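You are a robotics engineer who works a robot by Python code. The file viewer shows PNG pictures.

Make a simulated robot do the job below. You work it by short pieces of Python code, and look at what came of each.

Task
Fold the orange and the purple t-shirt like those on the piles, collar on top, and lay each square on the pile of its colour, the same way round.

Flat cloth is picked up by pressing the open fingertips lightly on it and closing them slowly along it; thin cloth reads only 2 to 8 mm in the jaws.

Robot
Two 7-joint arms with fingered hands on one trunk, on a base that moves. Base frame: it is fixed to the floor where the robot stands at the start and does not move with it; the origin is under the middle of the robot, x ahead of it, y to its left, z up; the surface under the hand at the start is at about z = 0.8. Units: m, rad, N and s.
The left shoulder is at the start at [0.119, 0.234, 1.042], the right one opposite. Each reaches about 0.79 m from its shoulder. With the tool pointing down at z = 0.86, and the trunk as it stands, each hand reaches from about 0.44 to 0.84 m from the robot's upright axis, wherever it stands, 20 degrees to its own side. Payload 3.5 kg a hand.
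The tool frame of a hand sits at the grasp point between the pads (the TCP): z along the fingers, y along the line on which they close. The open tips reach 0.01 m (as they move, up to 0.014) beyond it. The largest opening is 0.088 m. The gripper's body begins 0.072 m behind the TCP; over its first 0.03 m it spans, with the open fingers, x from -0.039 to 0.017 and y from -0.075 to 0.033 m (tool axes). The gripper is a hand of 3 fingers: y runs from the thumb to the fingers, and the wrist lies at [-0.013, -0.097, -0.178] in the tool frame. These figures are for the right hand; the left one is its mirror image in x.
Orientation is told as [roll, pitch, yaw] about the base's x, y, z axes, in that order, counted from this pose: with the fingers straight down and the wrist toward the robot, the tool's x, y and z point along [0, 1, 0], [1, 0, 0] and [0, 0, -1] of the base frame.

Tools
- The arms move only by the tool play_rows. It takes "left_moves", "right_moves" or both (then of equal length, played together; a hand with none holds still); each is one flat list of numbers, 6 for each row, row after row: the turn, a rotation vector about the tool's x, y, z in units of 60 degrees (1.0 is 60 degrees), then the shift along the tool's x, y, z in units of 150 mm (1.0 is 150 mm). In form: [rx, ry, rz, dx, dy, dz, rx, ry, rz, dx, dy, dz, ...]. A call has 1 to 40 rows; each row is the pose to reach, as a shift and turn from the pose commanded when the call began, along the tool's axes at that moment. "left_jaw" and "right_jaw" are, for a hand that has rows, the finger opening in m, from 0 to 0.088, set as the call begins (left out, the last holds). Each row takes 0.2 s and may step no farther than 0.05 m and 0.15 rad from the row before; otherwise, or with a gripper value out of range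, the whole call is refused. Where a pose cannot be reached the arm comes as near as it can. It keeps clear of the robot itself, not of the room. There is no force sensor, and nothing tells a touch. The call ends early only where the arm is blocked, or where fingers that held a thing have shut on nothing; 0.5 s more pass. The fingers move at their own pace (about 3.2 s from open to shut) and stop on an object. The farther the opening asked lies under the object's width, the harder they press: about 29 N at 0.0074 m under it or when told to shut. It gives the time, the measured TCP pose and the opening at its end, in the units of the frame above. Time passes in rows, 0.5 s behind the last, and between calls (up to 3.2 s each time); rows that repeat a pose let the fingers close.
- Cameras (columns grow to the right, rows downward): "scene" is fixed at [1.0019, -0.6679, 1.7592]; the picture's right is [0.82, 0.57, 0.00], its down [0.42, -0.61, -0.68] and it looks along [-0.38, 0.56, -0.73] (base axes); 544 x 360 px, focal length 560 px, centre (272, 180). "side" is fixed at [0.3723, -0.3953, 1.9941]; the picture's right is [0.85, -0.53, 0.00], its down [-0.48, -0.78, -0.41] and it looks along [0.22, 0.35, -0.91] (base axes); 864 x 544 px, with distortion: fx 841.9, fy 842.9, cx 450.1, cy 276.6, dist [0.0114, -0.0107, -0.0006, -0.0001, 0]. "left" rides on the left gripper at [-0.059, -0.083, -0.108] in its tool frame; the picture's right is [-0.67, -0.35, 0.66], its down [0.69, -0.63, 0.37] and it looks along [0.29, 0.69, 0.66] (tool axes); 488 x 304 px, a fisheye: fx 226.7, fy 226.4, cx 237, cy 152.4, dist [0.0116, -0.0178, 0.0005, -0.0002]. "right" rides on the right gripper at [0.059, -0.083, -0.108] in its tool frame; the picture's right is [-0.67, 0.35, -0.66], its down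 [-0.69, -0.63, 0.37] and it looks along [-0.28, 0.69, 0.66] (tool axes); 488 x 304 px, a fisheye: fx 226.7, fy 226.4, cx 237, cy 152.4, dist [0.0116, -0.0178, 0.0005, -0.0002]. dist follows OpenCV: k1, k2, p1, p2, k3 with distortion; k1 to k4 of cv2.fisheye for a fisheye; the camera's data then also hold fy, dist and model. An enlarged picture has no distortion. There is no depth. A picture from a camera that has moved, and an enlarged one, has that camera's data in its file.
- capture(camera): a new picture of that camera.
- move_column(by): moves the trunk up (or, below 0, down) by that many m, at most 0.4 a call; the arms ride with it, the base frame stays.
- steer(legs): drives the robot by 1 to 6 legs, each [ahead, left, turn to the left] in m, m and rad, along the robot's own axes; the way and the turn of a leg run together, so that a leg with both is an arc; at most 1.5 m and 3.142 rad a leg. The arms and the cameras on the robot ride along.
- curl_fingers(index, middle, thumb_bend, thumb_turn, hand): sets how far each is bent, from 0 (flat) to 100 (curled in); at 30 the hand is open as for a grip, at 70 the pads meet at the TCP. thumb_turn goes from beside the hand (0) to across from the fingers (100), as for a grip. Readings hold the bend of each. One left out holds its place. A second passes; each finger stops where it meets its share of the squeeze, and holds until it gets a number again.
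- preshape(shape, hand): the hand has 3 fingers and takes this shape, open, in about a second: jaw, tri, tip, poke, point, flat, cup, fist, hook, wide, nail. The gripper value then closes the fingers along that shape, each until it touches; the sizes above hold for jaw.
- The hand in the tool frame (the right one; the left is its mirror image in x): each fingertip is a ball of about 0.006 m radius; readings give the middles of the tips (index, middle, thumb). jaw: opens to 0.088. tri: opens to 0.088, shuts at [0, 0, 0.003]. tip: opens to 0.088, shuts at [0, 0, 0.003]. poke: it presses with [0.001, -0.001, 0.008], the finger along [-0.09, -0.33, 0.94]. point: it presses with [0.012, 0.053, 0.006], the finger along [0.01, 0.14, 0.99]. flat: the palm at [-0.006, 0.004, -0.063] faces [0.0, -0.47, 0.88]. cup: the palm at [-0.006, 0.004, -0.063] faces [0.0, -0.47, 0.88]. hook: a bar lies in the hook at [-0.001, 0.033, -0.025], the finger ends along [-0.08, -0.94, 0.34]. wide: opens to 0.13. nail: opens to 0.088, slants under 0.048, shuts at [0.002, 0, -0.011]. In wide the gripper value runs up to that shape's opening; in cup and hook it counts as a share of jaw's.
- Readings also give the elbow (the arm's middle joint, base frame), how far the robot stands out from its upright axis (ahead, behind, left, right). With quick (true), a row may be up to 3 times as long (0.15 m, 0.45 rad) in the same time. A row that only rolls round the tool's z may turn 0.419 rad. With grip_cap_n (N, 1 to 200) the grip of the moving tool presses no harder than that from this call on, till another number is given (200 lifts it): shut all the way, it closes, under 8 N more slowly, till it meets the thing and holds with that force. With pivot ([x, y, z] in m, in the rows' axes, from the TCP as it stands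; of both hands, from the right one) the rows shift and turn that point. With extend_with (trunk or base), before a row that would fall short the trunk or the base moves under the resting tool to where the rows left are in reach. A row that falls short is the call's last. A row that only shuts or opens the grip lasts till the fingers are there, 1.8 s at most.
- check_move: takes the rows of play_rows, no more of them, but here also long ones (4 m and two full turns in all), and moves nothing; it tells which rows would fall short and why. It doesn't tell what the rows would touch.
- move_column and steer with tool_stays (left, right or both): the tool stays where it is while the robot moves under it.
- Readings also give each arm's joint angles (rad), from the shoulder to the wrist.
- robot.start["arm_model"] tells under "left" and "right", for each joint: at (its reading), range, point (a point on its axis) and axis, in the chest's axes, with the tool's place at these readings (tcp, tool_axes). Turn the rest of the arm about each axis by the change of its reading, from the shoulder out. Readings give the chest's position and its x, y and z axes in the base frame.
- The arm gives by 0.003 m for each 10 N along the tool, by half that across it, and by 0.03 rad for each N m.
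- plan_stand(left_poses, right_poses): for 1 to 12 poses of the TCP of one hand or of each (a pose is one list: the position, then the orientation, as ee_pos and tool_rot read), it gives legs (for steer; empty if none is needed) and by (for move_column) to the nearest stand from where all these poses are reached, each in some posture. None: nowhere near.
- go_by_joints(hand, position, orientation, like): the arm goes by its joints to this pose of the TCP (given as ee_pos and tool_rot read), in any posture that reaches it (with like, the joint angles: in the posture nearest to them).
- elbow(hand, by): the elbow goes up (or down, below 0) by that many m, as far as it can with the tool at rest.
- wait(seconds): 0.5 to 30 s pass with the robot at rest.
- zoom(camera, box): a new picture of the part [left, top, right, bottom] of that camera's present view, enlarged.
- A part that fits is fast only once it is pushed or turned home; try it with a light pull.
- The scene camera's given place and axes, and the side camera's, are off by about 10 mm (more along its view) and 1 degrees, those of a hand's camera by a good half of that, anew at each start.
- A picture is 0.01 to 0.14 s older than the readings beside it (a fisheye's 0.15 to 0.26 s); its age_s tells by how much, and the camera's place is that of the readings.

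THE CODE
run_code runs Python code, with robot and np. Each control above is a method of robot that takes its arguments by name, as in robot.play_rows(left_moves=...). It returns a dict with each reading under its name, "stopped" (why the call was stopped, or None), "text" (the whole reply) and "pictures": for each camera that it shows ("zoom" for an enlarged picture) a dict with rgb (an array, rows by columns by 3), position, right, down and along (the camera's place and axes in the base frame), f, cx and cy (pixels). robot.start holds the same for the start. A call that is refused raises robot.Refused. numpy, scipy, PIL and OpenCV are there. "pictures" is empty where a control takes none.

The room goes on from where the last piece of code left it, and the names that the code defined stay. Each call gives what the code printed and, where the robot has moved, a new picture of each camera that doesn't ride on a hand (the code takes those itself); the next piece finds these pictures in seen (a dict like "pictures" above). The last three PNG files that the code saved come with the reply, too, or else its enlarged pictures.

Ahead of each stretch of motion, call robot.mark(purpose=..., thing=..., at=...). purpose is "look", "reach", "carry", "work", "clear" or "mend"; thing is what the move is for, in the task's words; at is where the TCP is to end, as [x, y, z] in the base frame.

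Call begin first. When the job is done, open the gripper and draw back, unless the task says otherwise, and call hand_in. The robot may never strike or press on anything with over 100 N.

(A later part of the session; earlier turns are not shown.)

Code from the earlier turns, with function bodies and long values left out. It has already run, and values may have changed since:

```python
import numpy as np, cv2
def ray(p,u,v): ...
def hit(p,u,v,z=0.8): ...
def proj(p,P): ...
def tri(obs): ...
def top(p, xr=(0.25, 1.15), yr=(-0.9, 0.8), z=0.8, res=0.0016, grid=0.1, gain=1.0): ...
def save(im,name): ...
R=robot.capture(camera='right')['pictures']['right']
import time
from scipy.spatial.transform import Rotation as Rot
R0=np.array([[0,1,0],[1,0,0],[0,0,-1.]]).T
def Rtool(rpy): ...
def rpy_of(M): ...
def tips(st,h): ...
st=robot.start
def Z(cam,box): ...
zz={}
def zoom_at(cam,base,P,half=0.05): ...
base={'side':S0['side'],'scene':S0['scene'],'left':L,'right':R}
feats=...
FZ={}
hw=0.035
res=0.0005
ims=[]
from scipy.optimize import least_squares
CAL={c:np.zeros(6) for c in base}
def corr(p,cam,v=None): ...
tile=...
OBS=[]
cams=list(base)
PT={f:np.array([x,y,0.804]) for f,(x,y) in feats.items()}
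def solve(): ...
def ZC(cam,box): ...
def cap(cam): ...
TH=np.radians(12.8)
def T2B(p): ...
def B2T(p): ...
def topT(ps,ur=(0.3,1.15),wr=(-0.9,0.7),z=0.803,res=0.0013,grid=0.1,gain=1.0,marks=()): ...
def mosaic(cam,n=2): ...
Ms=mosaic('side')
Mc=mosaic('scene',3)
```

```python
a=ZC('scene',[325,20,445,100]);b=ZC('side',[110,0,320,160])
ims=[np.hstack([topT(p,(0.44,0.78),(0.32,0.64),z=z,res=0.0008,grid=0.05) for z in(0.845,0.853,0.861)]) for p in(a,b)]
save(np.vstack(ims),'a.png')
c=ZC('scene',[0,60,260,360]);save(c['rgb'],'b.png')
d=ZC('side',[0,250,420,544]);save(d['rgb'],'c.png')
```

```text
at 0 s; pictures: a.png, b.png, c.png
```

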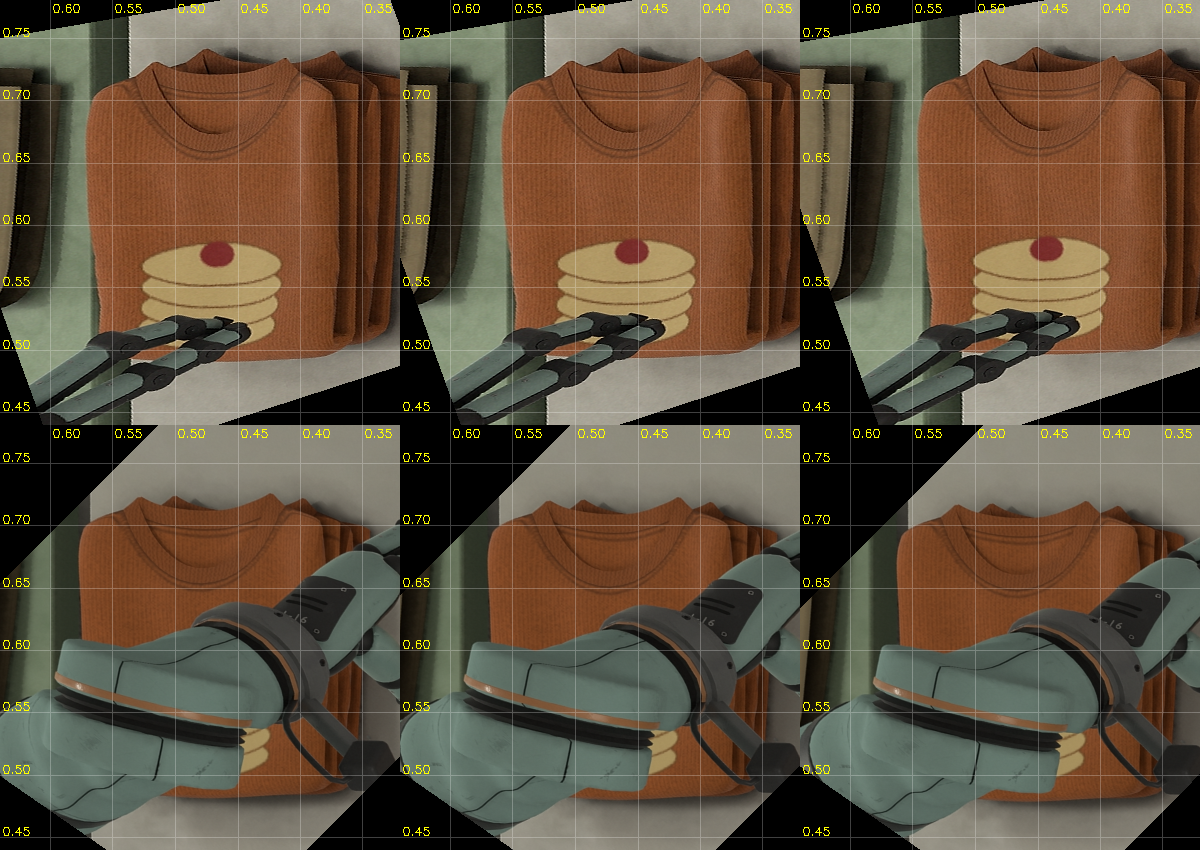

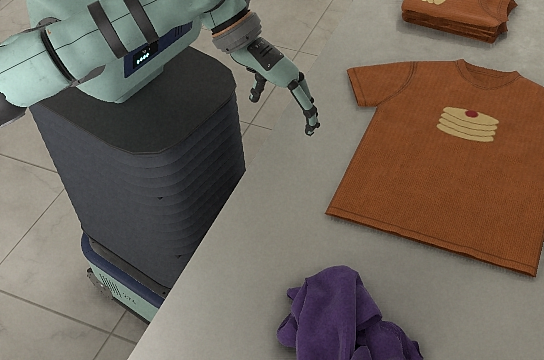

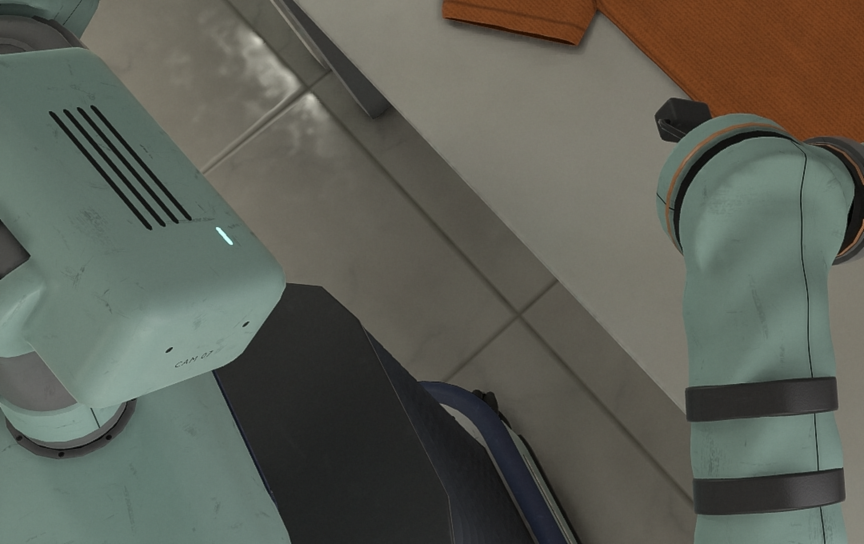

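```python
print(tri([(c,235,87),(d,360,320)]),tri([(c,165,150),(d,450,497)]))
print(hit(d,505,425,0.25),hit(d,505,425,0.2),hit(c,130,153,0.72))
AM=robot.start['arm_model']
def fk(h,q,full=False):
    m=AM[h];Rm=np.eye(3);t=np.zeros(3);pts=[];axs=[]
    for i in range(7):
        p=Rm@np.array(m['point'][i])+t;a=Rm@np.array(m['axis'][i]);a/=np.linalg.norm(a)
        pts.append(p);axs.append(a)
        Q=Rot.from_rotvec(a*(q[i]-m['at'][i])).as_matrix()
        Rm=Q@Rm;t=Q@(t-p)+p
    P=Rm@np.array(m['tcp'])+t;M=Rm@np.array(m['tool_axes']).T
    return (P,M,np.array(pts),np.array(axs)) if full else (P,M)
def chest(s): return np.array(s['chest position']),np.array(s['chest axes']).T
cp,cM=chest(st)
for h in('left','right'):
    P,M,pts,axs=fk(h,st[h+'_joint angles'],True);print(cp+cM@P,(cp+pts@cM.T).round(3))
def ik(h,P,M,q0,ch,it=80,wq=0.0):
    cp,cM=ch;Pc=cM.T@(P-cp);Mc=cM.T@M;q=np.array(q0,float);rg=np.array(AM[h]['range'])
    for _ in range(it):
        p,m,pts,axs=fk(h,q,True)
        e=np.r_[Pc-p,0.2*Rot.from_matrix(Mc@m.T).as_rotvec()]
        if np.linalg.norm(e)<2e-4:break
        J=np.vstack([np.cross(axs,p-pts).T,0.2*axs.T])
        dq=J.T@np.linalg.solve(J@J.T+1e-4*np.eye(6),e)
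        dq*=min(1,0.3/np.abs(dq).max())
        q=np.clip(q+dq,rg[:,0]+0.03,rg[:,1]-0.03)
    return q,np.linalg.norm(e)
for x in (0.8,0.85,0.9,0.95,1.0):
    r=robot.plan_stand(left_poses=[[x,0.23,0.805,0,0,0]],right_poses=[[x,-0.23,0.805,0,0,0]])
    print(x,{k:v for k,v in r.items() if k!='pictures'})
```

```text
(array([0.22650083, 0.07692313, 0.81126271]), [0.011, 0.011]) (array([ 0.21244124, -0.09399742,  0.78140957]), [0.0132, 0.0132])
[0.23304685 0.08912558 0.25      ] [0.22888814 0.10274805 0.2       ] [ 0.1035573  -0.11886916  0.72      ]
[0.49705743 0.24930307 1.0805024 ] [[0.094 0.173 1.026]
 [0.119 0.233 1.042]
 [0.159 0.312 1.062]
 [0.271 0.482 1.125]
 [0.326 0.422 1.177]
 [0.4   0.262 1.258]
 [0.433 0.262 1.214]]
[ 0.55580893 -0.15299502  1.11271486] [[ 0.094 -0.173  1.026]
 [ 0.117 -0.23   1.054]
 [ 0.17  -0.288  1.099]
 [ 0.31  -0.399  1.214]
 [ 0.37  -0.334  1.249]
 [ 0.459 -0.166  1.29 ]
 [ 0.492 -0.166  1.246]]
0.8 {'stopped': None, 'text': 'legs: [[0.075, 0.0, 0.0]]\nby: -0.1', 'legs': [[0.075, 0.0, 0.0]], 'by': -0.1}
0.85 {'stopped': None, 'text': 'legs: [[0.15, 0.0, 0.0]]\nby: -0.1', 'legs': [[0.15, 0.0, 0.0]], 'by': -0.1}
0.9 {'stopped': None, 'text': 'legs: [[0.225, 0.0, 0.0]]\nby: 0.0', 'legs': [[0.225, 0.0, 0.0]], 'by': 0.0}
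0.95 {'stopped': None, 'text': 'legs: [[0.3, -0.075, 0.0]]\nby: 0.0', 'legs': [[0.3, -0.075, 0.0]], 'by': 0.0}
1.0 {'stopped': None, 'text': 'legs: [[0.3, -0.075, 0.0]]\nby: 0.0', 'legs': [[0.3, -0.075, 0.0]], 'by': 0.0}
at 0 s; pictures: scene, side
```

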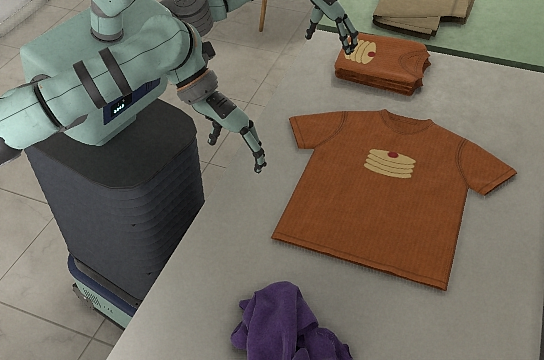

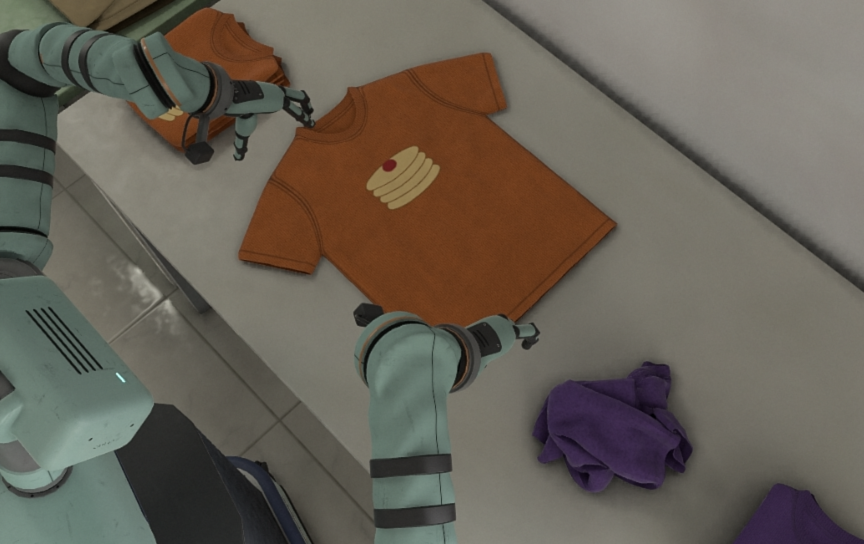

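```python
from scipy.interpolate import PchipInterpolator
from scipy.spatial.transform import Slerp, RotationSpline
ST=robot.start
CMD={h:(np.array(ST[h+'_ee_pos']),Rtool(ST[h+'_tool_rot'])) for h in('left','right')}
def Rz(a): return Rot.from_euler('z',a).as_matrix()
def MT(yaw,pitch=0,roll=0):
    # degrees, table frame. pitch>0: fingers tip forward (along the hand's heading); roll>0: fingers tip to the hand's left
    return Rz(TH+np.radians(yaw))@Rot.from_euler('y',-np.radians(pitch)).as_matrix()@Rot.from_euler('x',np.radians(roll)).as_matrix()@R0
def W(u,w,z,yaw=0,pitch=0,roll=0): return (T2B([u,w,z]),MT(yaw,pitch,roll))
def desc(P,M):
    e=Rot.from_matrix(Rz(-TH)@M@R0.T).as_euler('xyz',degrees=True)
    return np.r_[B2T(P).round(4),np.round([e[2],-e[1],e[0]],1)].tolist()
def baseT(s=None):
    s=s or ST;x,y,a=s['robot x, y, heading'];p=B2T([x,y]);return np.array([p[0],p[1],np.degrees(a-TH)])
def rows_from(poses,start):
    P0,M0=start;out=[]
    for P,M in poses:
        out+=list(Rot.from_matrix(M0.T@M).as_rotvec()/np.radians(60))+list(M0.T@(P-P0)/0.15)
    return [float(x) for x in out]
def plan(wps,v=0.22,om=0.68,start=None,ease=True,nmin=1):
    # wps: {hand:[pose,...]} equal length; smooth, synchronised rows
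    start=start or CMD
    K={h:[start[h]]+list(w) for h,w in wps.items()};n=len(next(iter(K.values())))
    vs=np.broadcast_to(v,(n-1,))
    dt=[max(1e-3,*[max(np.linalg.norm(k[i+1][0]-k[i][0])/vs[i],Rot.from_matrix(k[i][1].T@k[i+1][1]).magnitude()/om) for k in K.values()]) for i in range(n-1)]
    t=np.r_[0,np.cumsum(dt)];ts=np.linspace(0,t[-1],600);F={};cost=np.zeros(599)
    vv=vs[np.clip(np.searchsorted(t,ts[1:]-1e-9)-1,0,n-2)]
    for h,k in K.items():
        E=np.unwrap(np.array([Rot.from_matrix(M@R0.T).as_euler('xyz') for _,M in k]),axis=0)
        if np.abs(E[:,1]).max()<1.2:
            fe=PchipInterpolator(t,E);fr=lambda s,fe=fe:Rot.from_euler('xyz',fe(s))*Rot.from_matrix(R0)
        else: fr=Slerp(t,Rot.from_matrix([M for _,M in k]))
        fp=PchipInterpolator(t,np.array([P for P,_ in k]));F[h]=(fp,fr)
        r=fr(ts);cost=np.maximum(cost,np.maximum(np.linalg.norm(np.diff(fp(ts),axis=0),axis=1)/vv,(r[:-1].inv()*r[1:]).magnitude()/om))
    c=np.r_[0,np.cumsum(cost+1e-9)];T=c[-1]
    N=max(nmin,int(np.ceil(T/0.2)))+(1 if ease and T>0.3 else 0)
    wgt=np.ones(N)
    if ease and T>0.3 and N>2: wgt[0]=wgt[-1]=0.5
    s=np.interp(np.cumsum(wgt)/wgt.sum()*T,c,ts)
    return {h:list(zip(F[h][0](s),F[h][1](s).as_matrix())) for h in K}
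def emu(pose,b):
    # pose as it would stand relative to the robot if the base were at b (table frame)
    x,y,a=ST['robot x, y, heading'];pb=T2B([b[0],b[1],0]);Q=Rz(a-(TH+np.radians(b[2])))
    return (Q@(pose[0]-pb)+[x,y,0],Q@pose[1])
def check(wps,b=None,dz=0):
    kw={}
    for h,w in wps.items():
        w=[emu(p,b) for p in w] if b is not None else w
        kw[h+'_moves']=rows_from([(P-[0,0,dz],M) for P,M in w],CMD[h])
    return robot.check_move(**kw)['text']
print(baseT())
b1=(0.09,0.08,35)
print(check({'left':[W(0.58,0.235,0.9,-10),W(0.58,0.235,0.81,-10)],'right':[W(0.865,0.235,0.9,15),W(0.865,0.235,0.81,15)]},b1))
print(check({'left':[W(0.58,0.235,0.9,-10),W(0.58,0.235,0.81,-10),W(0.55,0.15,1.1,-10),W(0.50,0.25,1.3,-10)],'right':[W(0.865,0.235,0.9,15),W(0.865,0.235,0.81,15),W(0.84,0.15,1.1,15),W(0.79,0.25,1.3,15)]},b1))
print(check({'left':[W(0.50,0.25,1.3,-10),W(0.5,0.05,1.0,-10),W(0.5,-0.14,0.82,-10)],'right':[W(0.79,0.25,1.3,15),W(0.79,0.05,1.0,15),W(0.79,-0.14,0.82,15)]},b1))
```

```text
[-1.40951880e-03  1.15138026e-04 -1.27427042e+01]
every row is in reach
left fingertips at the last pose, as now bent (base frame): [[0.52, -0.192, 0.81], [0.53, -0.183, 0.809], [0.453, -0.119, 0.811]]
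right fingertips at the last pose, as now bent (base frame): [[0.77, -0.329, 0.81], [0.766, -0.343, 0.809], [0.675, -0.3, 0.81]]
right hand would fall short: row 4 (row 4: joint 7 at its end (1 is at the shoulder); short by 0.131 m and 0.0 rad; the last pose is in reach with the trunk moved by 0.1 m; with extend_with the robot looks for a place from which the rows are in reach)
left fingertips at the last pose, as now bent (base frame): [[0.462, -0.134, 1.3], [0.472, -0.125, 1.299], [0.395, -0.061, 1.3]]
right fingertips at the last pose, as now bent (base frame): [[0.716, -0.274, 1.3], [0.712, -0.288, 1.299], [0.621, -0.245, 1.3]]
left hand would fall short: row 2, 3 (row 2: the arm would meet the robot's body; short by 0.023 m and 0.0 rad; no clear posture reaches the last pose from here; it does with the base -0.141 m ahead and -0.141 to the left; with extend_with the robot looks for a place from which the rows are in reach)
right hand would fall short: row 1, 2 (row 1: joint 7 at its end (1 is at the shoulder); short by 0.089 m and 0.122 rad; another posture of the arm reaches the last pose; with extend_with the robot looks for a place from which the rows are in reach)
left fingertips at the last pose, as now bent (base frame): [[0.239, -0.454, 0.819], [0.25, -0.445, 0.818], [0.173, -0.381, 0.82]]
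right fingertips at the last pose, as now bent (base frame): [[0.493, -0.594, 0.819], [0.49, -0.607, 0.818], [0.399, -0.565, 0.82]]
at 0 s; pictures: scene, side
```

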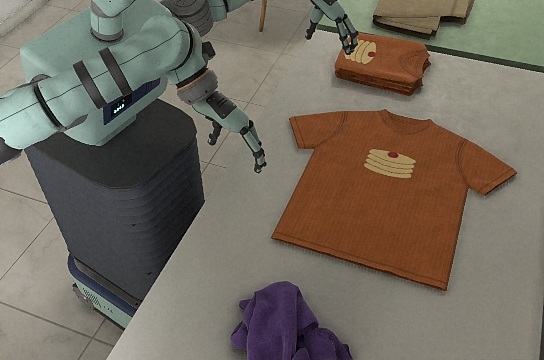

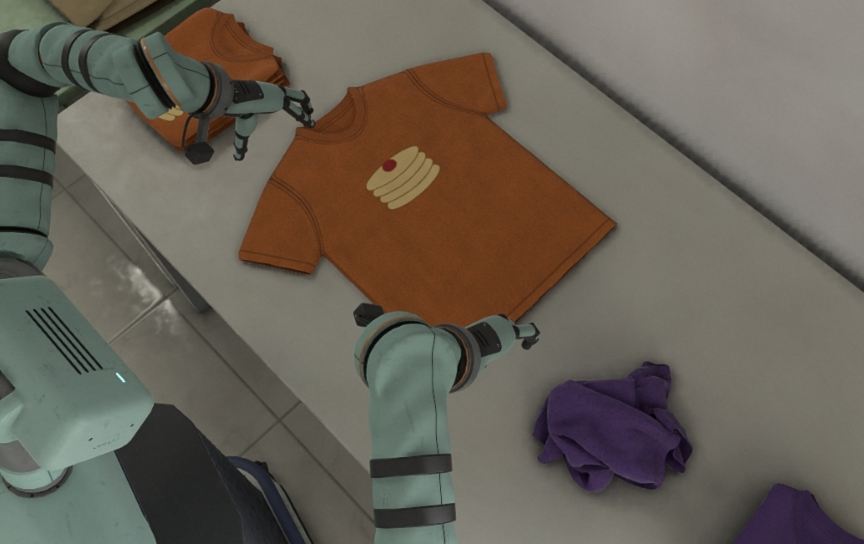

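```python
import re
def short(t): return ' | '.join(l[:230] for l in t.split('\n') if 'fingertips' not in l)
def shoulders(b,dz=0):
    Q=Rz(np.radians(b[2]));return {'left':np.array([b[0],b[1],dz])+Q@[0.119,0.234,1.042],'right':np.array([b[0],b[1],dz])+Q@[0.119,-0.234,1.042]}
def wrist(h,pose): return B2T(pose[0]+pose[1]@[0.013 if h=='left' else -0.013,-0.097,-0.178])
def ext(h,pose,b,dz=0): return round(float(np.linalg.norm(wrist(h,pose)-shoulders(b,dz)[h])),3)
t0=time.time()
# left hand far, right hand near
for b in [(0.09,-0.05,-30),(0.09,0.0,-35),(0.09,0.05,-40)]:
    l=[W(0.885,-0.18,0.9,-30),W(0.885,-0.18,0.81,-30),W(0.86,-0.12,1.05,-30,20),W(0.79,-0.25,1.29,-30,50)]
    r=[W(0.56,-0.18,0.9,10),W(0.56,-0.18,0.81,10),W(0.54,-0.12,1.05,10,10),W(0.47,-0.25,1.29,10,20)]
    print(b,[ext('left',p,b) for p in l],[ext('right',p,b) for p in r],short(check({'left':l,'right':r},b)))
for b in [(0.09,0.05,-30),(0.09,0.1,-20),(0.09,0.15,-10),(0.0,0.15,-15)]:
    l=[W(0.79,-0.25,1.29,-30,50),W(0.79,-0.05,1.12,-30,30),W(0.79,0.1,0.98,-30,15),W(0.79,0.2,0.89,-30,15),W(0.79,0.28,0.82,-30,10)]
    r=[W(0.47,-0.25,1.29,10,20),W(0.47,-0.05,1.12,20,0),W(0.47,0.1,0.98,30,0),W(0.47,0.2,0.89,40,0),W(0.47,0.28,0.82,40,0)]
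    print(b,[ext('left',p,b) for p in l],[ext('right',p,b) for p in r],short(check({'left':l,'right':r},b)))
print(time.time()-t0)
```

```text
(0.09, -0.05, -30) [0.542, 0.544, 0.465, 0.486] [0.405, 0.407, 0.411, 0.455] every row is in reach
(0.09, 0.0, -35) [0.545, 0.546, 0.464, 0.494] [0.418, 0.42, 0.414, 0.468] every row is in reach
(0.09, 0.05, -40) [0.55, 0.551, 0.466, 0.504] [0.437, 0.439, 0.424, 0.488] right hand would fall short: row 4 (row 4: joint 7 at its end (1 is at the shoulder); short by 0.035 m and 0.017 rad; another posture of the arm reaches the last pose; with extend_with the robot looks for a place from which the ro
(0.09, 0.05, -30) [0.541, 0.41, 0.375, 0.376, 0.415] [0.461, 0.417, 0.421, 0.473, 0.535] right hand would fall short: row 1, 4, 5 (row 1: joint 7 at its end (1 is at the shoulder); short by 0.023 m and 0.087 rad; no clear posture reaches the last pose from here; it does with the base -0.141 m ahead and 0.141 to the le
(0.09, 0.1, -20) [0.613, 0.469, 0.414, 0.394, 0.417] [0.45, 0.372, 0.356, 0.404, 0.466] left hand would fall short: row 1 (row 1: the arm is stretched; short by 0.025 m and 0.052 rad; another posture of the arm reaches the last pose; with extend_with the robot looks for a place from which the rows are in reach) | right hand would fall short: row 1, 2, 5 (row 1: joint 1, 7 at its end (1 is at the shoulder); short by 0.052 m and 0.157 rad; the last pose is in reach with the trunk moved by 0.05 m; with extend_with the robot looks for a place 
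(0.09, 0.15, -10) [0.688, 0.539, 0.471, 0.435, 0.444] [0.454, 0.335, 0.291, 0.331, 0.392] left hand would fall short: row 1, 2 (row 1: the arm would meet the robot's body; short by 0.148 m and 0.209 rad; another posture of the arm reaches the last pose; with extend_with the robot looks for a place from which the rows a | right hand would fall short: row 1, 2 (row 1: joint 1, 7 at its end (1 is at the shoulder); short by 0.112 m and 0.192 rad; another posture of the arm reaches the last pose; with extend_with the robot looks for a place from which 
(0.0, 0.15, -15) [0.721, 0.587, 0.533, 0.504, 0.516] [0.501, 0.417, 0.387, 0.422, 0.472] left hand would fall short: row 1, 2 (row 1: the arm is stretched; short by 0.17 m and 0.262 rad; another posture of the arm reaches the last pose; with extend_with the robot looks for a place from which the rows are in reach) | right hand would fall short: row 1, 2, 5 (row 1: joint 1, 7 at its end (1 is at the shoulder); short by 0.087 m and 0.227 rad; another posture of the arm reaches the last pose; with extend_with the robot looks for a place from whi
3.0399489402770996
at 0 s; pictures: scene, side
```

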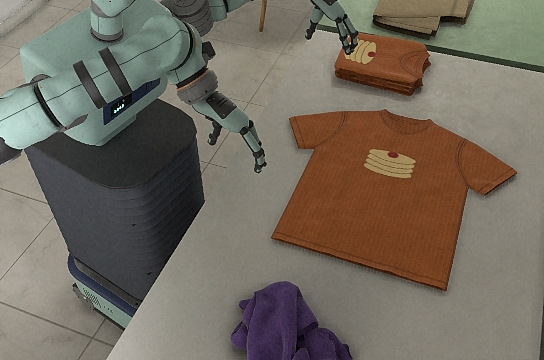

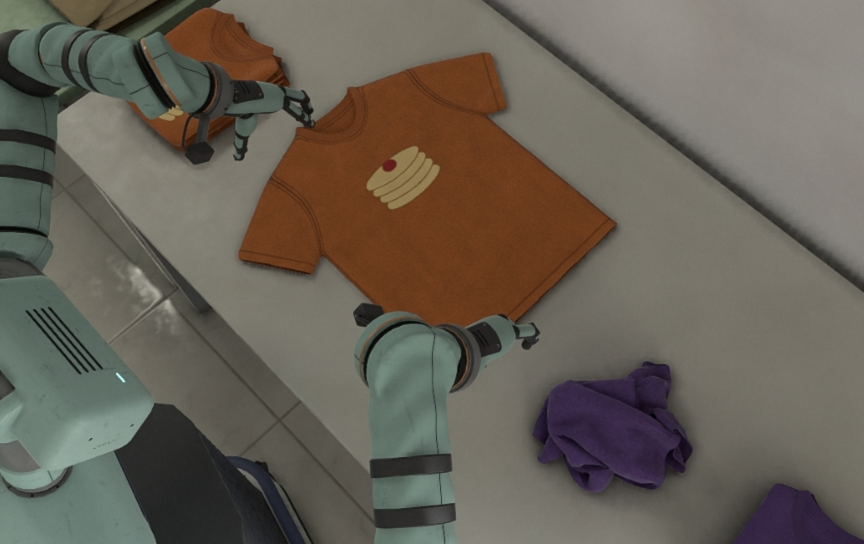

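```python
def brief(t):
    o=[]
    for l in t.split('\n'):
        if 'fingertips' in l: continue
        m=re.match(r'(\w+) hand would fall short: (row [\d, ]+)\((.*?); short by ([\d.]+) m and ([\d.]+)',l)
        o.append(f'{m[1]} {m[2]}[{m[3][:60]}] {m[4]} {m[5]}' if m else l[:200])
    return ' | '.join(o)
def flipwp(yl,yr,uc=0.63,w0=-0.23,w1=0.27):
    ul,ur=uc+0.16,uc-0.16
    l=[W(0.885,-0.18,0.9,yl),W(0.885,-0.18,0.81,yl),W(0.85,-0.12,1.05,yl,20),W(ul,w0,1.29,yl,55)]
    r=[W(0.56,-0.18,0.9,yr),W(0.56,-0.18,0.81,yr),W(0.53,-0.12,1.05,yr,15),W(ur,w0,1.29,yr,40)]
    for f in(0.3,0.6,0.75,0.9,1):
        l.append(W(ul,w0+f*(w1-w0),1.29-0.47*f,yl,55-40*f));r.append(W(ur,w0+f*(w1-w0),1.29-0.47*f,yr+10*f,40-30*f))
    return {'left':l,'right':r}
for b in [(0.09,0.05,-30),(0.09,0.1,-30),(0.07,0.06,-25),(0.06,0.02,-20),(0.09,0.08,-20)]:
  for yl,yr in[(-30,20),(-30,45)]:
    wp=flipwp(yl,yr)
    print(b,yl,yr,max(ext('left',p,b) for p in wp['left']),brief(check(wp,b)))
```

```text
(0.09, 0.05, -30) -30 20 0.59 right row 5, 6, 7, 8, 9 [row 5: the arm would meet the robot's body] 0.045 0.035
(0.09, 0.05, -30) -30 45 0.59 right row 1, 2, 3, 4, 5, 8, 9 [row 1: joint 7 at its end (1 is at the shoulder)] 0.074 0.349
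(0.09, 0.1, -30) -30 20 0.618 left row 1, 2 [row 1: the arm is stretched] 0.028 0.0 | right row 4, 8, 9 [row 4: joint 7 at its end (1 is at the shoulder)] 0.03 0.052
(0.09, 0.1, -30) -30 45 0.618 left row 1, 2 [row 1: the arm is stretched] 0.028 0.0 | right row 1, 2, 3, 4, 5, 6, 9 [row 1: joint 7 at its end (1 is at the shoulder)] 0.093 0.489
(0.07, 0.06, -25) -30 20 0.634 left row 1, 2, 3 [row 1: the arm is stretched] 0.046 0.017 | right row 8, 9 [row 8: the arm would meet the robot's body] 0.066 0.052
(0.07, 0.06, -25) -30 45 0.634 left row 1, 2, 3 [row 1: the arm is stretched] 0.046 0.017 | right row 1, 2, 3, 4, 5, 8, 9 [row 1: joint 7 at its end (1 is at the shoulder)] 0.073 0.367
(0.06, 0.02, -20) -30 20 0.643 left row 1, 2, 3 [row 1: the arm is stretched] 0.058 0.017 | right row 6, 7, 8, 9 [row 6: the arm would meet the robot's body] 0.196 0.157
(0.06, 0.02, -20) -30 45 0.643 left row 1, 2, 3 [row 1: the arm is stretched] 0.058 0.017 | right row 1, 2, 3, 4, 5, 8, 9 [row 1: joint 7 at its end (1 is at the shoulder)] 0.045 0.209
(0.09, 0.08, -20) -30 20 0.651 left row 1, 2, 3 [row 1: the arm is stretched] 0.067 0.017 | right row 6, 8, 9 [row 6: the arm would meet the robot's body] 0.109 0.087
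(0.09, 0.08, -20) -30 45 0.651 left row 1, 2, 3 [row 1: the arm is stretched] 0.067 0.017 | right row 1, 2, 3, 4, 5, 9 [row 1: joint 7 at its end (1 is at the shoulder)] 0.066 0.332
at 0 s; pictures: scene, side
```

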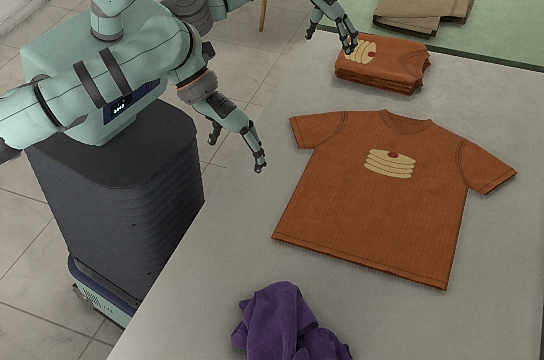

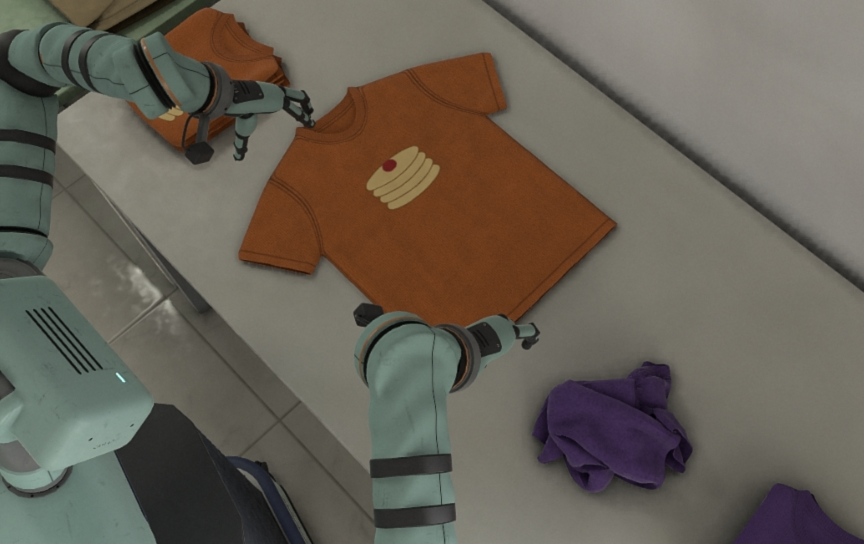

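```python
def Wb(x,y,z,yaw=0,pitch=0,roll=0): return (np.array([x,y,z]),MT(yaw-np.degrees(TH),pitch,roll))
def fails(t,h):
    m=re.search(h+r' hand would fall short: row ([\d, ]+)',t)
    return [int(a) for a in m[1].replace(' ','').split(',') if a] if m else []
t0=time.time()
for x in(0.33,0.42,0.52,0.64,0.74):
    line=[]
    for y in(0.45,0.25,0.05,-0.12,-0.28):
        o=[]
        for sg in(-1,1):
            ys=[0]+[sg*a for a in range(0,136,15)]
            l=[Wb(x,y,0.95,0)]+[Wb(x,y,0.81,a) for a in ys[1:]]
            r=[Wb(0.4,-0.6,1.05,-20)]*len(l)
            f=fails(check({'left':l,'right':r}),'left')
            ok=[a for i,a in enumerate(ys) if i>0 and i+1 not in f];o+=ok
        line.append(f'y{y}:{(min(o),max(o)) if o else None}')
    print('x',x,line)
print(time.time()-t0)
```

```text
x 0.33 ['y0.45:(-120, 75)', 'y0.25:(-135, -105)', 'y0.05:None', 'y-0.12:(-135, -15)', 'y-0.28:(-120, -105)']
x 0.42 ['y0.45:(-105, 135)', 'y0.25:(-135, -45)', 'y0.05:(-135, 15)', 'y-0.12:(-135, 15)', 'y-0.28:(-105, -45)']
x 0.52 ['y0.45:(-105, 135)', 'y0.25:(-135, 75)', 'y0.05:(-135, 75)', 'y-0.12:(-135, 45)', 'y-0.28:(-75, -60)']
x 0.64 ['y0.45:(-60, 120)', 'y0.25:(-120, 135)', 'y0.05:(-120, 90)', 'y-0.12:(-90, 30)', 'y-0.28:None']
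x 0.74 ['y0.45:(-15, 60)', 'y0.25:(-60, 75)', 'y0.05:(-60, 30)', 'y-0.12:None', 'y-0.28:None']
41.35799789428711
at 0 s; pictures: scene, side
```

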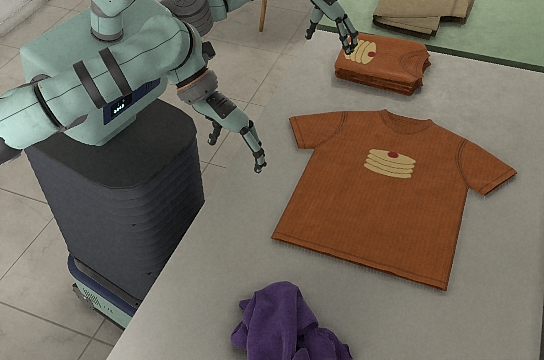

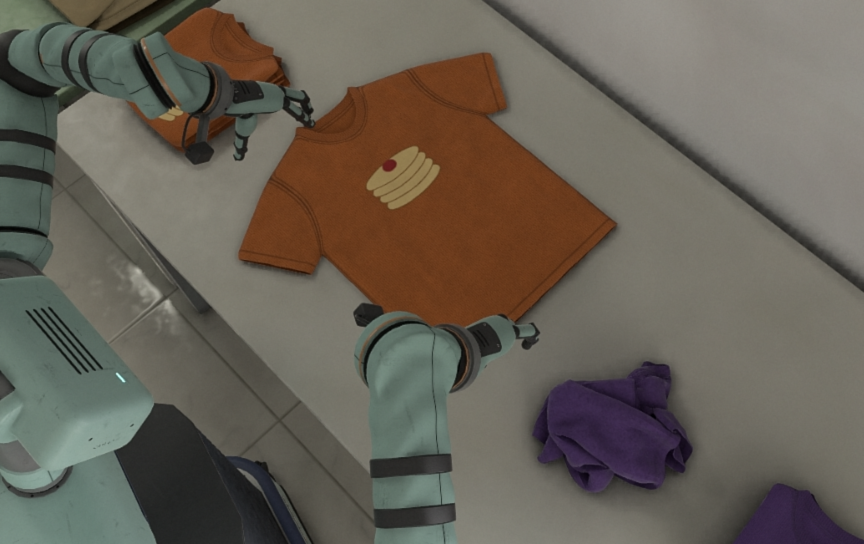

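```python
for x in(0.79,0.81,0.83,0.85,0.87,0.9):
    t=check({'left':[Wb(x,0.23,0.812,0)]});print(x,short(t)[:330] if 0 else t.split('\n')[0][40:260])
for x,y,yw in[(0.3,0.2,-30),(0.3,0.0,-60),(0.3,-0.2,-80),(0.36,0.2,0),(0.36,-0.15,-60),(0.26,0.3,-45)]:
    t=check({'left':[Wb(0.5,0.2,0.9,yw*0.5),Wb(x,y,0.812,yw)],'right':[Wb(0.5,-0.4,0.95,0)]*2});print(x,y,t.split('\n')[0][:260])
```

```text
0.79 
0.81 : the arm is stretched; short by 0.006 m and 0.0 rad; the last pose is in reach with the trunk moved by -0.1 m; with extend_with the robot looks for a place from which the rows are in reach)
0.83 : the arm is stretched; short by 0.03 m and 0.0 rad; the last pose is in reach with the trunk moved by -0.05 m; with extend_with the robot looks for a place from which the rows are in reach)
0.85 : the arm is stretched; short by 0.054 m and 0.0 rad; the last pose is in reach with the trunk moved by -0.1 m; with extend_with the robot looks for a place from which the rows are in reach)
0.87 : the arm is stretched; short by 0.077 m and 0.0 rad; no clear posture reaches the last pose from here; it does with the base 0.2 m ahead and 0.0 to the left; with extend_with the robot looks for a place from which the r
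0.9 : the arm is stretched; short by 0.111 m and 0.0 rad; no clear posture reaches the last pose from here; it does with the base 0.2 m ahead and 0.0 to the left; with extend_with the robot looks for a place from which the r
0.3 0.2 left hand would fall short: row 2 (row 2: joint 4 at its end (1 is at the shoulder); short by 0.148 m and 0.175 rad; the last pose is in reach with the trunk moved by 0.15 m; with extend_with the robot looks for a place from which the rows are in reach)
0.3 0.0 left hand would fall short: row 2 (row 2: joint 4 at its end (1 is at the shoulder); short by 0.154 m and 0.279 rad; the last pose is in reach with the trunk moved by 0.05 m; with extend_with the robot looks for a place from which the rows are in reach)
0.3 -0.2 every row is in reach
0.36 0.2 left hand would fall short: row 2 (row 2: joint 4 at its end (1 is at the shoulder); short by 0.101 m and 0.0 rad; the last pose is in reach with the trunk moved by 0.1 m; with extend_with the robot looks for a place from which the rows are in reach)
0.36 -0.15 every row is in reach
0.26 0.3 left hand would fall short: row 2 (row 2: joint 4 at its end (1 is at the shoulder); short by 0.143 m and 0.192 rad; the last pose is in reach with the trunk moved by 0.1 m; with extend_with the robot looks for a place from which the rows are in reach)
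at 0 s; pictures: scene, side
```

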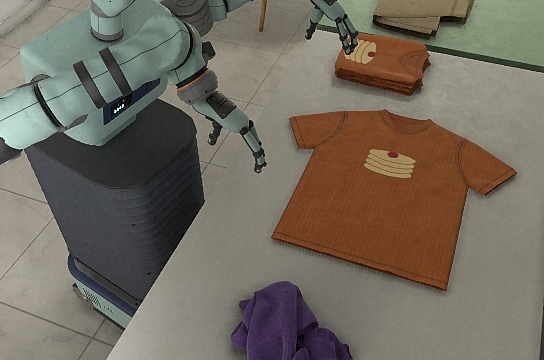

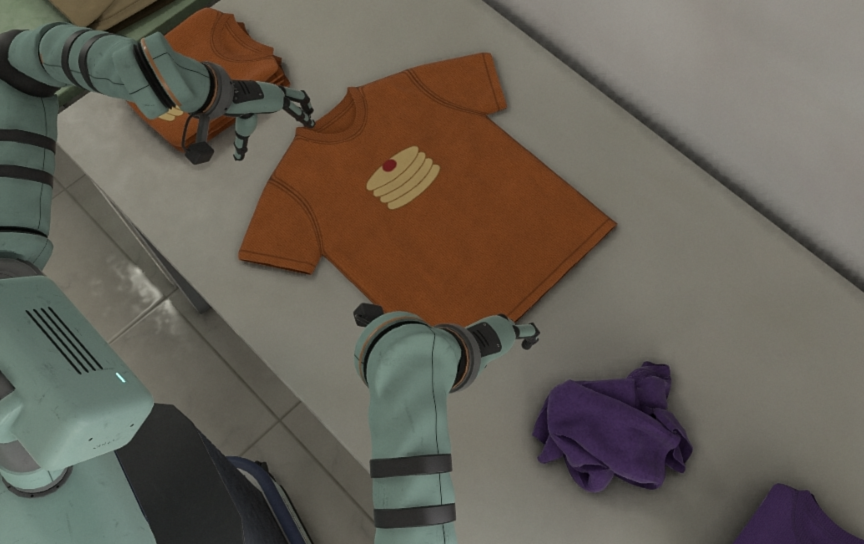

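```python
def wpA(yl,yr,uc=0.66,w0=-0.235):
    ul,ur=uc+0.156,uc-0.156
    l=[W(0.878,-0.174,0.9,yl),W(0.878,-0.174,0.81,yl),W(0.865,-0.12,1.05,yl,20),W(ul,w0,1.30,yl,55)]
    r=[W(0.565,-0.174,0.9,yr),W(0.565,-0.174,0.81,yr),W(0.553,-0.12,1.05,yr-10,20),W(ur,w0,1.30,yr-15,50)]
    for f in(0.2,0.4,0.5):
        l.append(W(ul,w0+f*0.52,1.29-0.47*f,yl,55-40*f));r.append(W(ur,w0+f*0.52,1.29-0.47*f,yr-15+40*f,50-50*f))
    return {'left':l,'right':r}
for b in [(0.085,0.02,-32),(0.085,0.04,-34),(0.085,0.0,-30)]:
  for yl,yr in[(-40,30),(-40,20)]:
    wp=wpA(yl,yr)
    print(b,yl,yr,max(ext('left',p,b) for p in wp['left']),brief(check(wp,b)))
def wpB(yl,yr,uc=0.66,w0=-0.235):
    ul,ur=uc+0.156,uc-0.156;l=[];r=[]
    for f in(0.4,0.5,0.65,0.8,0.9,1):
        l.append(W(ul,w0+f*0.52,1.29-0.47*f,yl,55-40*f));r.append(W(ur,w0+f*0.52,1.29-0.47*f,yr-15+50*f,50-50*f))
    return {'left':l,'right':r}
for b in [(0.085,0.16,-12),(0.085,0.12,-8),(0.06,0.14,-10)]:
  for yl,yr in[(-40,30),(-40,20)]:
    wp=wpB(yl,yr)
    print(b,yl,yr,max(ext('left',p,b) for p in wp['left']),brief(check(wp,b)))
```

```text
(0.085, 0.02, -32) -40 30 0.567 every row is in reach
(0.085, 0.02, -32) -40 20 0.567 every row is in reach
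(0.085, 0.04, -34) -40 30 0.568 every row is in reach
(0.085, 0.04, -34) -40 20 0.568 every row is in reach
(0.085, 0.0, -30) -40 30 0.566 every row is in reach
(0.085, 0.0, -30) -40 20 0.566 right row 6, 7 [row 6: the arm would meet the robot's body] 0.115 0.192
(0.085, 0.16, -12) -40 30 0.522 every row is in reach
(0.085, 0.16, -12) -40 20 0.522 every row is in reach
(0.085, 0.12, -8) -40 30 0.521 every row is in reach
(0.085, 0.12, -8) -40 20 0.521 every row is in reach
(0.06, 0.14, -10) -40 30 0.542 every row is in reach
(0.06, 0.14, -10) -40 20 0.542 every row is in reach
at 0 s; pictures: scene, side
```

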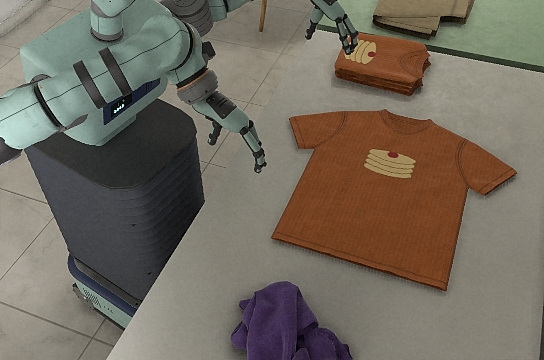

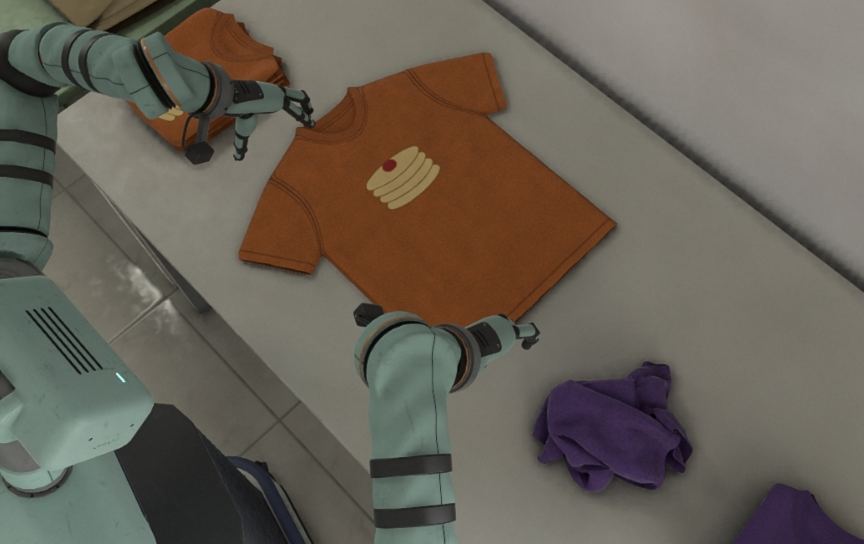

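```python
HANDS=('left','right')
def meas(h,s=None):
    s=s or ST;return (np.array(s[h+'_ee_pos']),Rtool(s[h+'_tool_rot']))
def report():
    print('t',ST['clock'],'stopped',ST['stopped'],'base',baseT().round(3),'trunk',ST['trunk travel left (down, up)'])
    for h in HANDS:
        print(h,desc(*meas(h)),'err',(B2T(meas(h)[0]-CMD[h][0])*1000).round(1),'grip',ST[h+'_grip_width'],'bend',ST[h+'_bend'],'q',ST[h+'_joint angles'])
def upd(r):
    global ST
    ST={**ST,**r}
def sync(hs=HANDS):
    for h in hs: CMD[h]=meas(h)
def play(rows,jaw=None,quiet=False,**kw):
    n=len(next(iter(rows.values())));k=int(np.ceil(n/40));sz=int(np.ceil(n/k))
    for i in range(0,n,sz):
        a=dict(kw)
        for h,ps in rows.items():
            a[h+'_moves']=rows_from(ps[i:i+sz],CMD[h])
            if jaw and h in jaw and i==0: a[h+'_jaw']=jaw[h]
        r=robot.play_rows(**a);upd(r)
        if r['stopped']:
            print('STOPPED',r['text']);sync(rows.keys());report();return False
        for h,ps in rows.items(): CMD[h]=ps[min(i+sz,n)-1]
        if 'short' in r['text']: print(r['text'][:600])
    if not quiet: report()
    return True
def go(wps,jaw=None,v=0.22,om=0.68,chk=True,nmin=1,**kw):
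    rows=plan(wps,v,om,nmin=nmin)
    if chk:
        n=len(next(iter(rows.values())));idx=sorted(set(np.linspace(0,n-1,min(n,40)).round().astype(int)))
        t=check({h:[p[i] for i in idx] for h,p in rows.items()})
        if 'every row is in reach' not in t:
            print('NOT MOVED',n,short(t));return False
    return play(rows,jaw,**kw)
def leg_to(b):
    c=baseT();d=Rz(-np.radians(c[2]))[:2,:2]@(np.array(b[:2])-c[:2]);a=np.radians(b[2]-c[2])
    if abs(a)>1e-4:
        V=np.array([[np.sin(a),-(1-np.cos(a))],[1-np.cos(a),np.sin(a)]])/a;d=np.linalg.solve(V,d)
    return [float(d[0]),float(d[1]),float(a)]
def drive(b,**kw):
    r=robot.steer(legs=[leg_to(b)],**kw);upd(r);sync()
    if r['stopped']: print(r['text'])
    report()
def column(by,**kw):
    r=robot.move_column(by=by,**kw);upd(r);sync()
    if r['stopped']: print(r['text'])
    report();print(ST['chest position'],ST['chest axes'])
def mark(purpose,thing,at): robot.mark(purpose=purpose,thing=thing,at=[float(x) for x in T2B(at)])
mark('reach','orange t-shirt',[0.878,-0.174,0.81])
drive((0.085,0.03,-33))
ok=go({'left':[W(0.85,-0.15,0.92,-38),W(0.878,-0.174,0.835,-40)],'right':[W(0.56,-0.19,0.92,22),W(0.565,-0.174,0.835,30)]},jaw={'left':0.055,'right':0.055})
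print(ST['left_fingertips'],ST['right_fingertips'])
```

```text
t 1.9 stopped None base [ 8.8000e-02  2.9000e-02 -3.3025e+01] trunk [-0.123, 0.332]
left [0.6441, -0.0329, 1.0766, -32.8, -0.2, -0.1] err [0. 0. 0.] grip 0.0877 bend [30.0, 30.0, 30.0, 97.0] q [1.747, 1.497, -0.707, 2.047, 2.22, -2.063, 1.674]
right [0.4755, -0.4032, 1.1084, -32.8, -0.2, 0.0] err [0. 0. 0.] grip 0.0877 bend [30.0, 30.0, 30.0, 97.0] q [2.374, 1.223, -1.442, 1.749, -2.086, 1.765, -2.63]
t 4.6 stopped None base [ 8.8000e-02  2.9000e-02 -3.3025e+01] trunk [-0.123, 0.332]
left [0.8781, -0.1731, 0.8349, -40.0, -0.0, 0.0] err [ 0.1  0.9 -0.1] grip 0.0566 bend [45.0, 45.0, 44.0, 99.0] q [1.478, 0.744, -0.716, 0.845, 1.365, -1.283, 0.557]
right [0.5637, -0.1732, 0.8354, 30.0, -0.3, -0.2] err [-1.3  0.8  0.4] grip 0.0557 bend [45.0, 45.0, 45.0, 99.0] q [1.833, 0.649, -1.426, 1.744, -2.108, 0.984, -2.887]
[[-0.005, 0.0327, 0.0038], [0.0087, 0.0334, 0.0026], [0.0002, -0.0343, 0.0034]] [[0.0058, 0.0326, 0.0032], [-0.0086, 0.0328, 0.0037], [0.0001, -0.0334, 0.0025]]
at 5 s; pictures: scene, side
```

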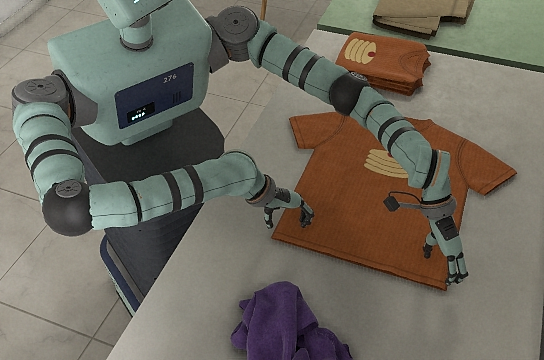

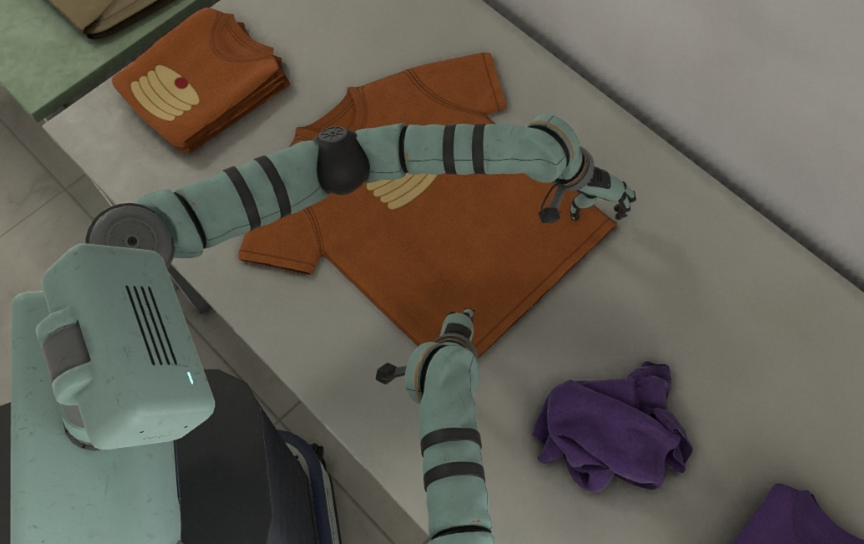

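```python
def handpics(name='hands.png',gain=1.3):
    global HP
    HP={h:cap(h) for h in HANDS}
    im=np.hstack([HP[h]['rgb'] for h in HANDS]);im=(255*(im/255.)**(1/gain)).astype(np.uint8)
    save(cv2.resize(im,None,fx=1.5,fy=1.5,interpolation=cv2.INTER_CUBIC),name)
handpics()
ims=[]
for h,f in(('left','hemfar'),('right','hemnear')):
    z=corr(zoom_at(h,HP[h],PT[f],0.04),h);zz[h,'hem']=z
    im=z['rgb'].copy();q=proj(z,PT[f]);print(q)
    cv2.circle(im,tuple(int(x) for x in q),3,(0,255,255),-1)
    for P in tips(ST,h): cv2.circle(im,tuple(int(x) for x in proj(z,P)),3,(255,0,0),-1)
    c=np.zeros((488,488,3),np.uint8);c[:im.shape[0],:im.shape[1]]=im;ims.append(c)
save(np.hstack(ims),'a.png')
```

```text
[206.56137548 199.52192026]
[298.15246662 212.10437906]
at 5 s; pictures: hands.png, a.png
```

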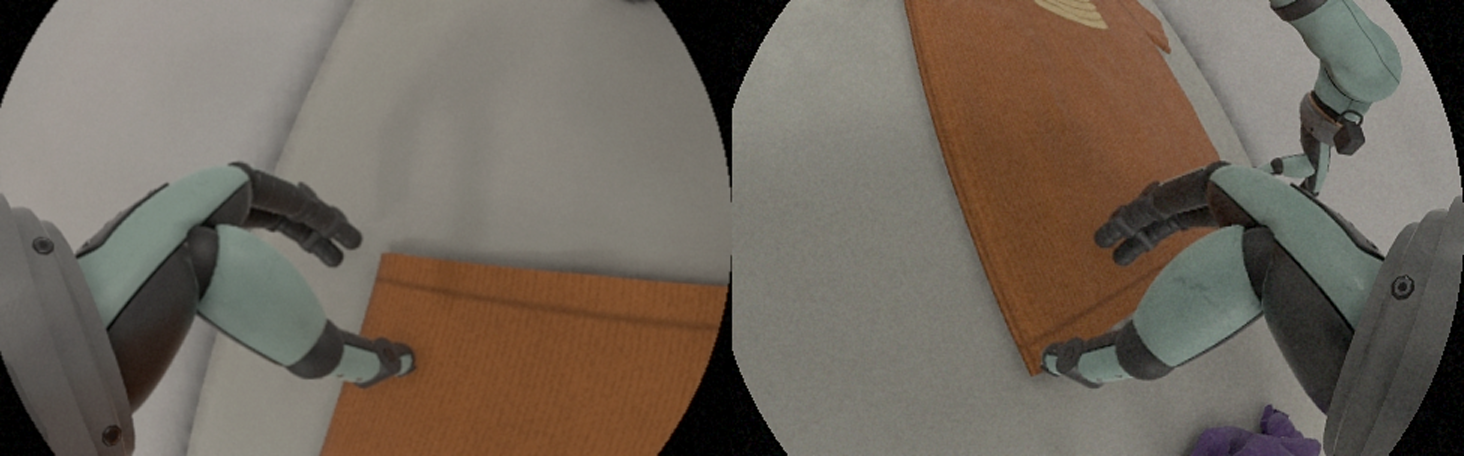

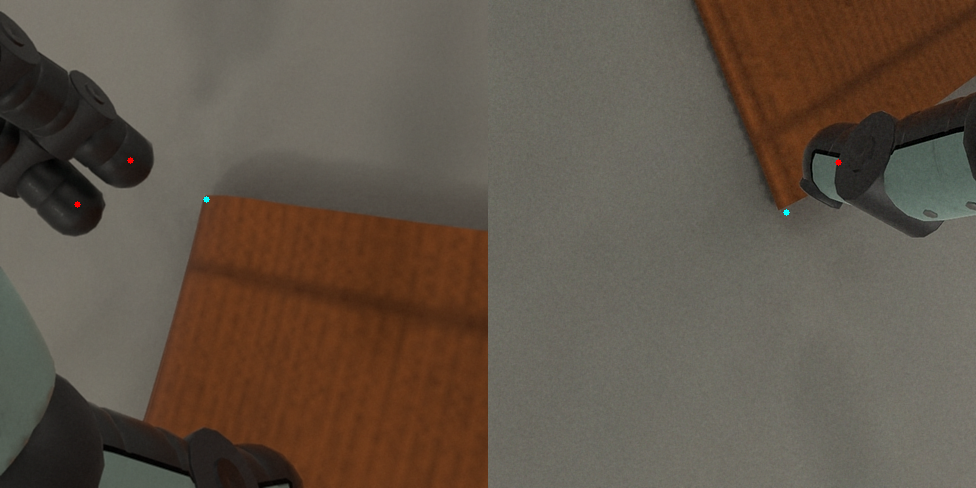

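```python
ok=go({'left':[W(0.874,-0.172,0.820,-40),W(0.874,-0.172,0.809,-40)],'right':[W(0.571,-0.176,0.820,30),W(0.571,-0.176,0.809,30)]},jaw={'left':0.046,'right':0.046},v=[0.05,0.03])
print(ST['left_fingertips'],ST['right_fingertips']);print(ST['text'])
handpics()
```

```text
t 6.1 stopped None base [ 8.8000e-02  2.9000e-02 -3.3025e+01] trunk [-0.123, 0.332]
left [0.8741, -0.1716, 0.8112, -39.9, 0.1, 0.0] err [0.1 0.4 2.2] grip 0.0451 bend [49.0, 49.0, 50.0, 100.0] q [1.433, 0.737, -0.721, 0.86, 1.332, -1.234, 0.557]
right [0.5707, -0.1757, 0.8112, 30.0, -0.0, -0.3] err [-0.3  0.3  2.2] grip 0.0451 bend [49.0, 50.0, 50.0, 100.0] q [1.789, 0.621, -1.447, 1.696, -2.133, 0.937, -2.89]
[[-0.0052, 0.0295, 0.0026], [0.0095, 0.0287, 0.0027], [-0.0003, -0.0299, 0.0024]] [[0.0055, 0.0288, 0.0026], [-0.0089, 0.0288, 0.0031], [0.0002, -0.0293, 0.0034]]
clock: 6.1
left_ee_pos: [0.8904, 0.0263, 0.8112]
left_tool_rot: [0.0, -0.002, -0.473]
left_grip_width: 0.0451
left_shape: jaw
left_bend: [49.0, 49.0, 50.0, 100.0]
left_fingertips: [[-0.0052, 0.0295, 0.0026], [0.0095, 0.0287, 0.0027], [-0.0003, -0.0299, 0.0024]]
left_joint angles: [1.433, 0.737, -0.721, 0.86, 1.332, -1.234, 0.557]
left_elbow: [0.565, 0.238, 0.972]
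right_ee_pos: [0.5954, -0.0449, 0.8112]
right_tool_rot: [-0.005, 0.0, 0.747]
right_grip_width: 0.0451
right_shape: jaw
right_bend: [49.0, 50.0, 50.0, 100.0]
right_fingertips: [[0.0055, 0.0288, 0.0026], [-0.0089, 0.0288, 0.0031], [0.0002, -0.0293, 0.0034]]
right_joint angles: [1.789, 0.621, -1.447, 1.696, -2.133, 0.937, -2.89]
right_elbow: [0.376, -0.357, 1.042]
left joints allow a turn about the tool's z of: [0.524, -1.047]
right joints allow a turn about the tool's z of: [2.269, 0.0]
trunk travel left (down, up): [-0.123, 0.332]
robot x, y, heading: [0.0792, 0.0479, -0.353]
stands out: [0.83, 0.25, 0.42, 0.34]
chest position: [0.1346, 0.0278, 1.0363]
chest axes: [[0.8994, -0.3286, -0.2883], [0.343, 0.9393, -0.0005], [0.271, -0.0984, 0.9575]]
at 6 s; pictures: scene, side, hands.png
```

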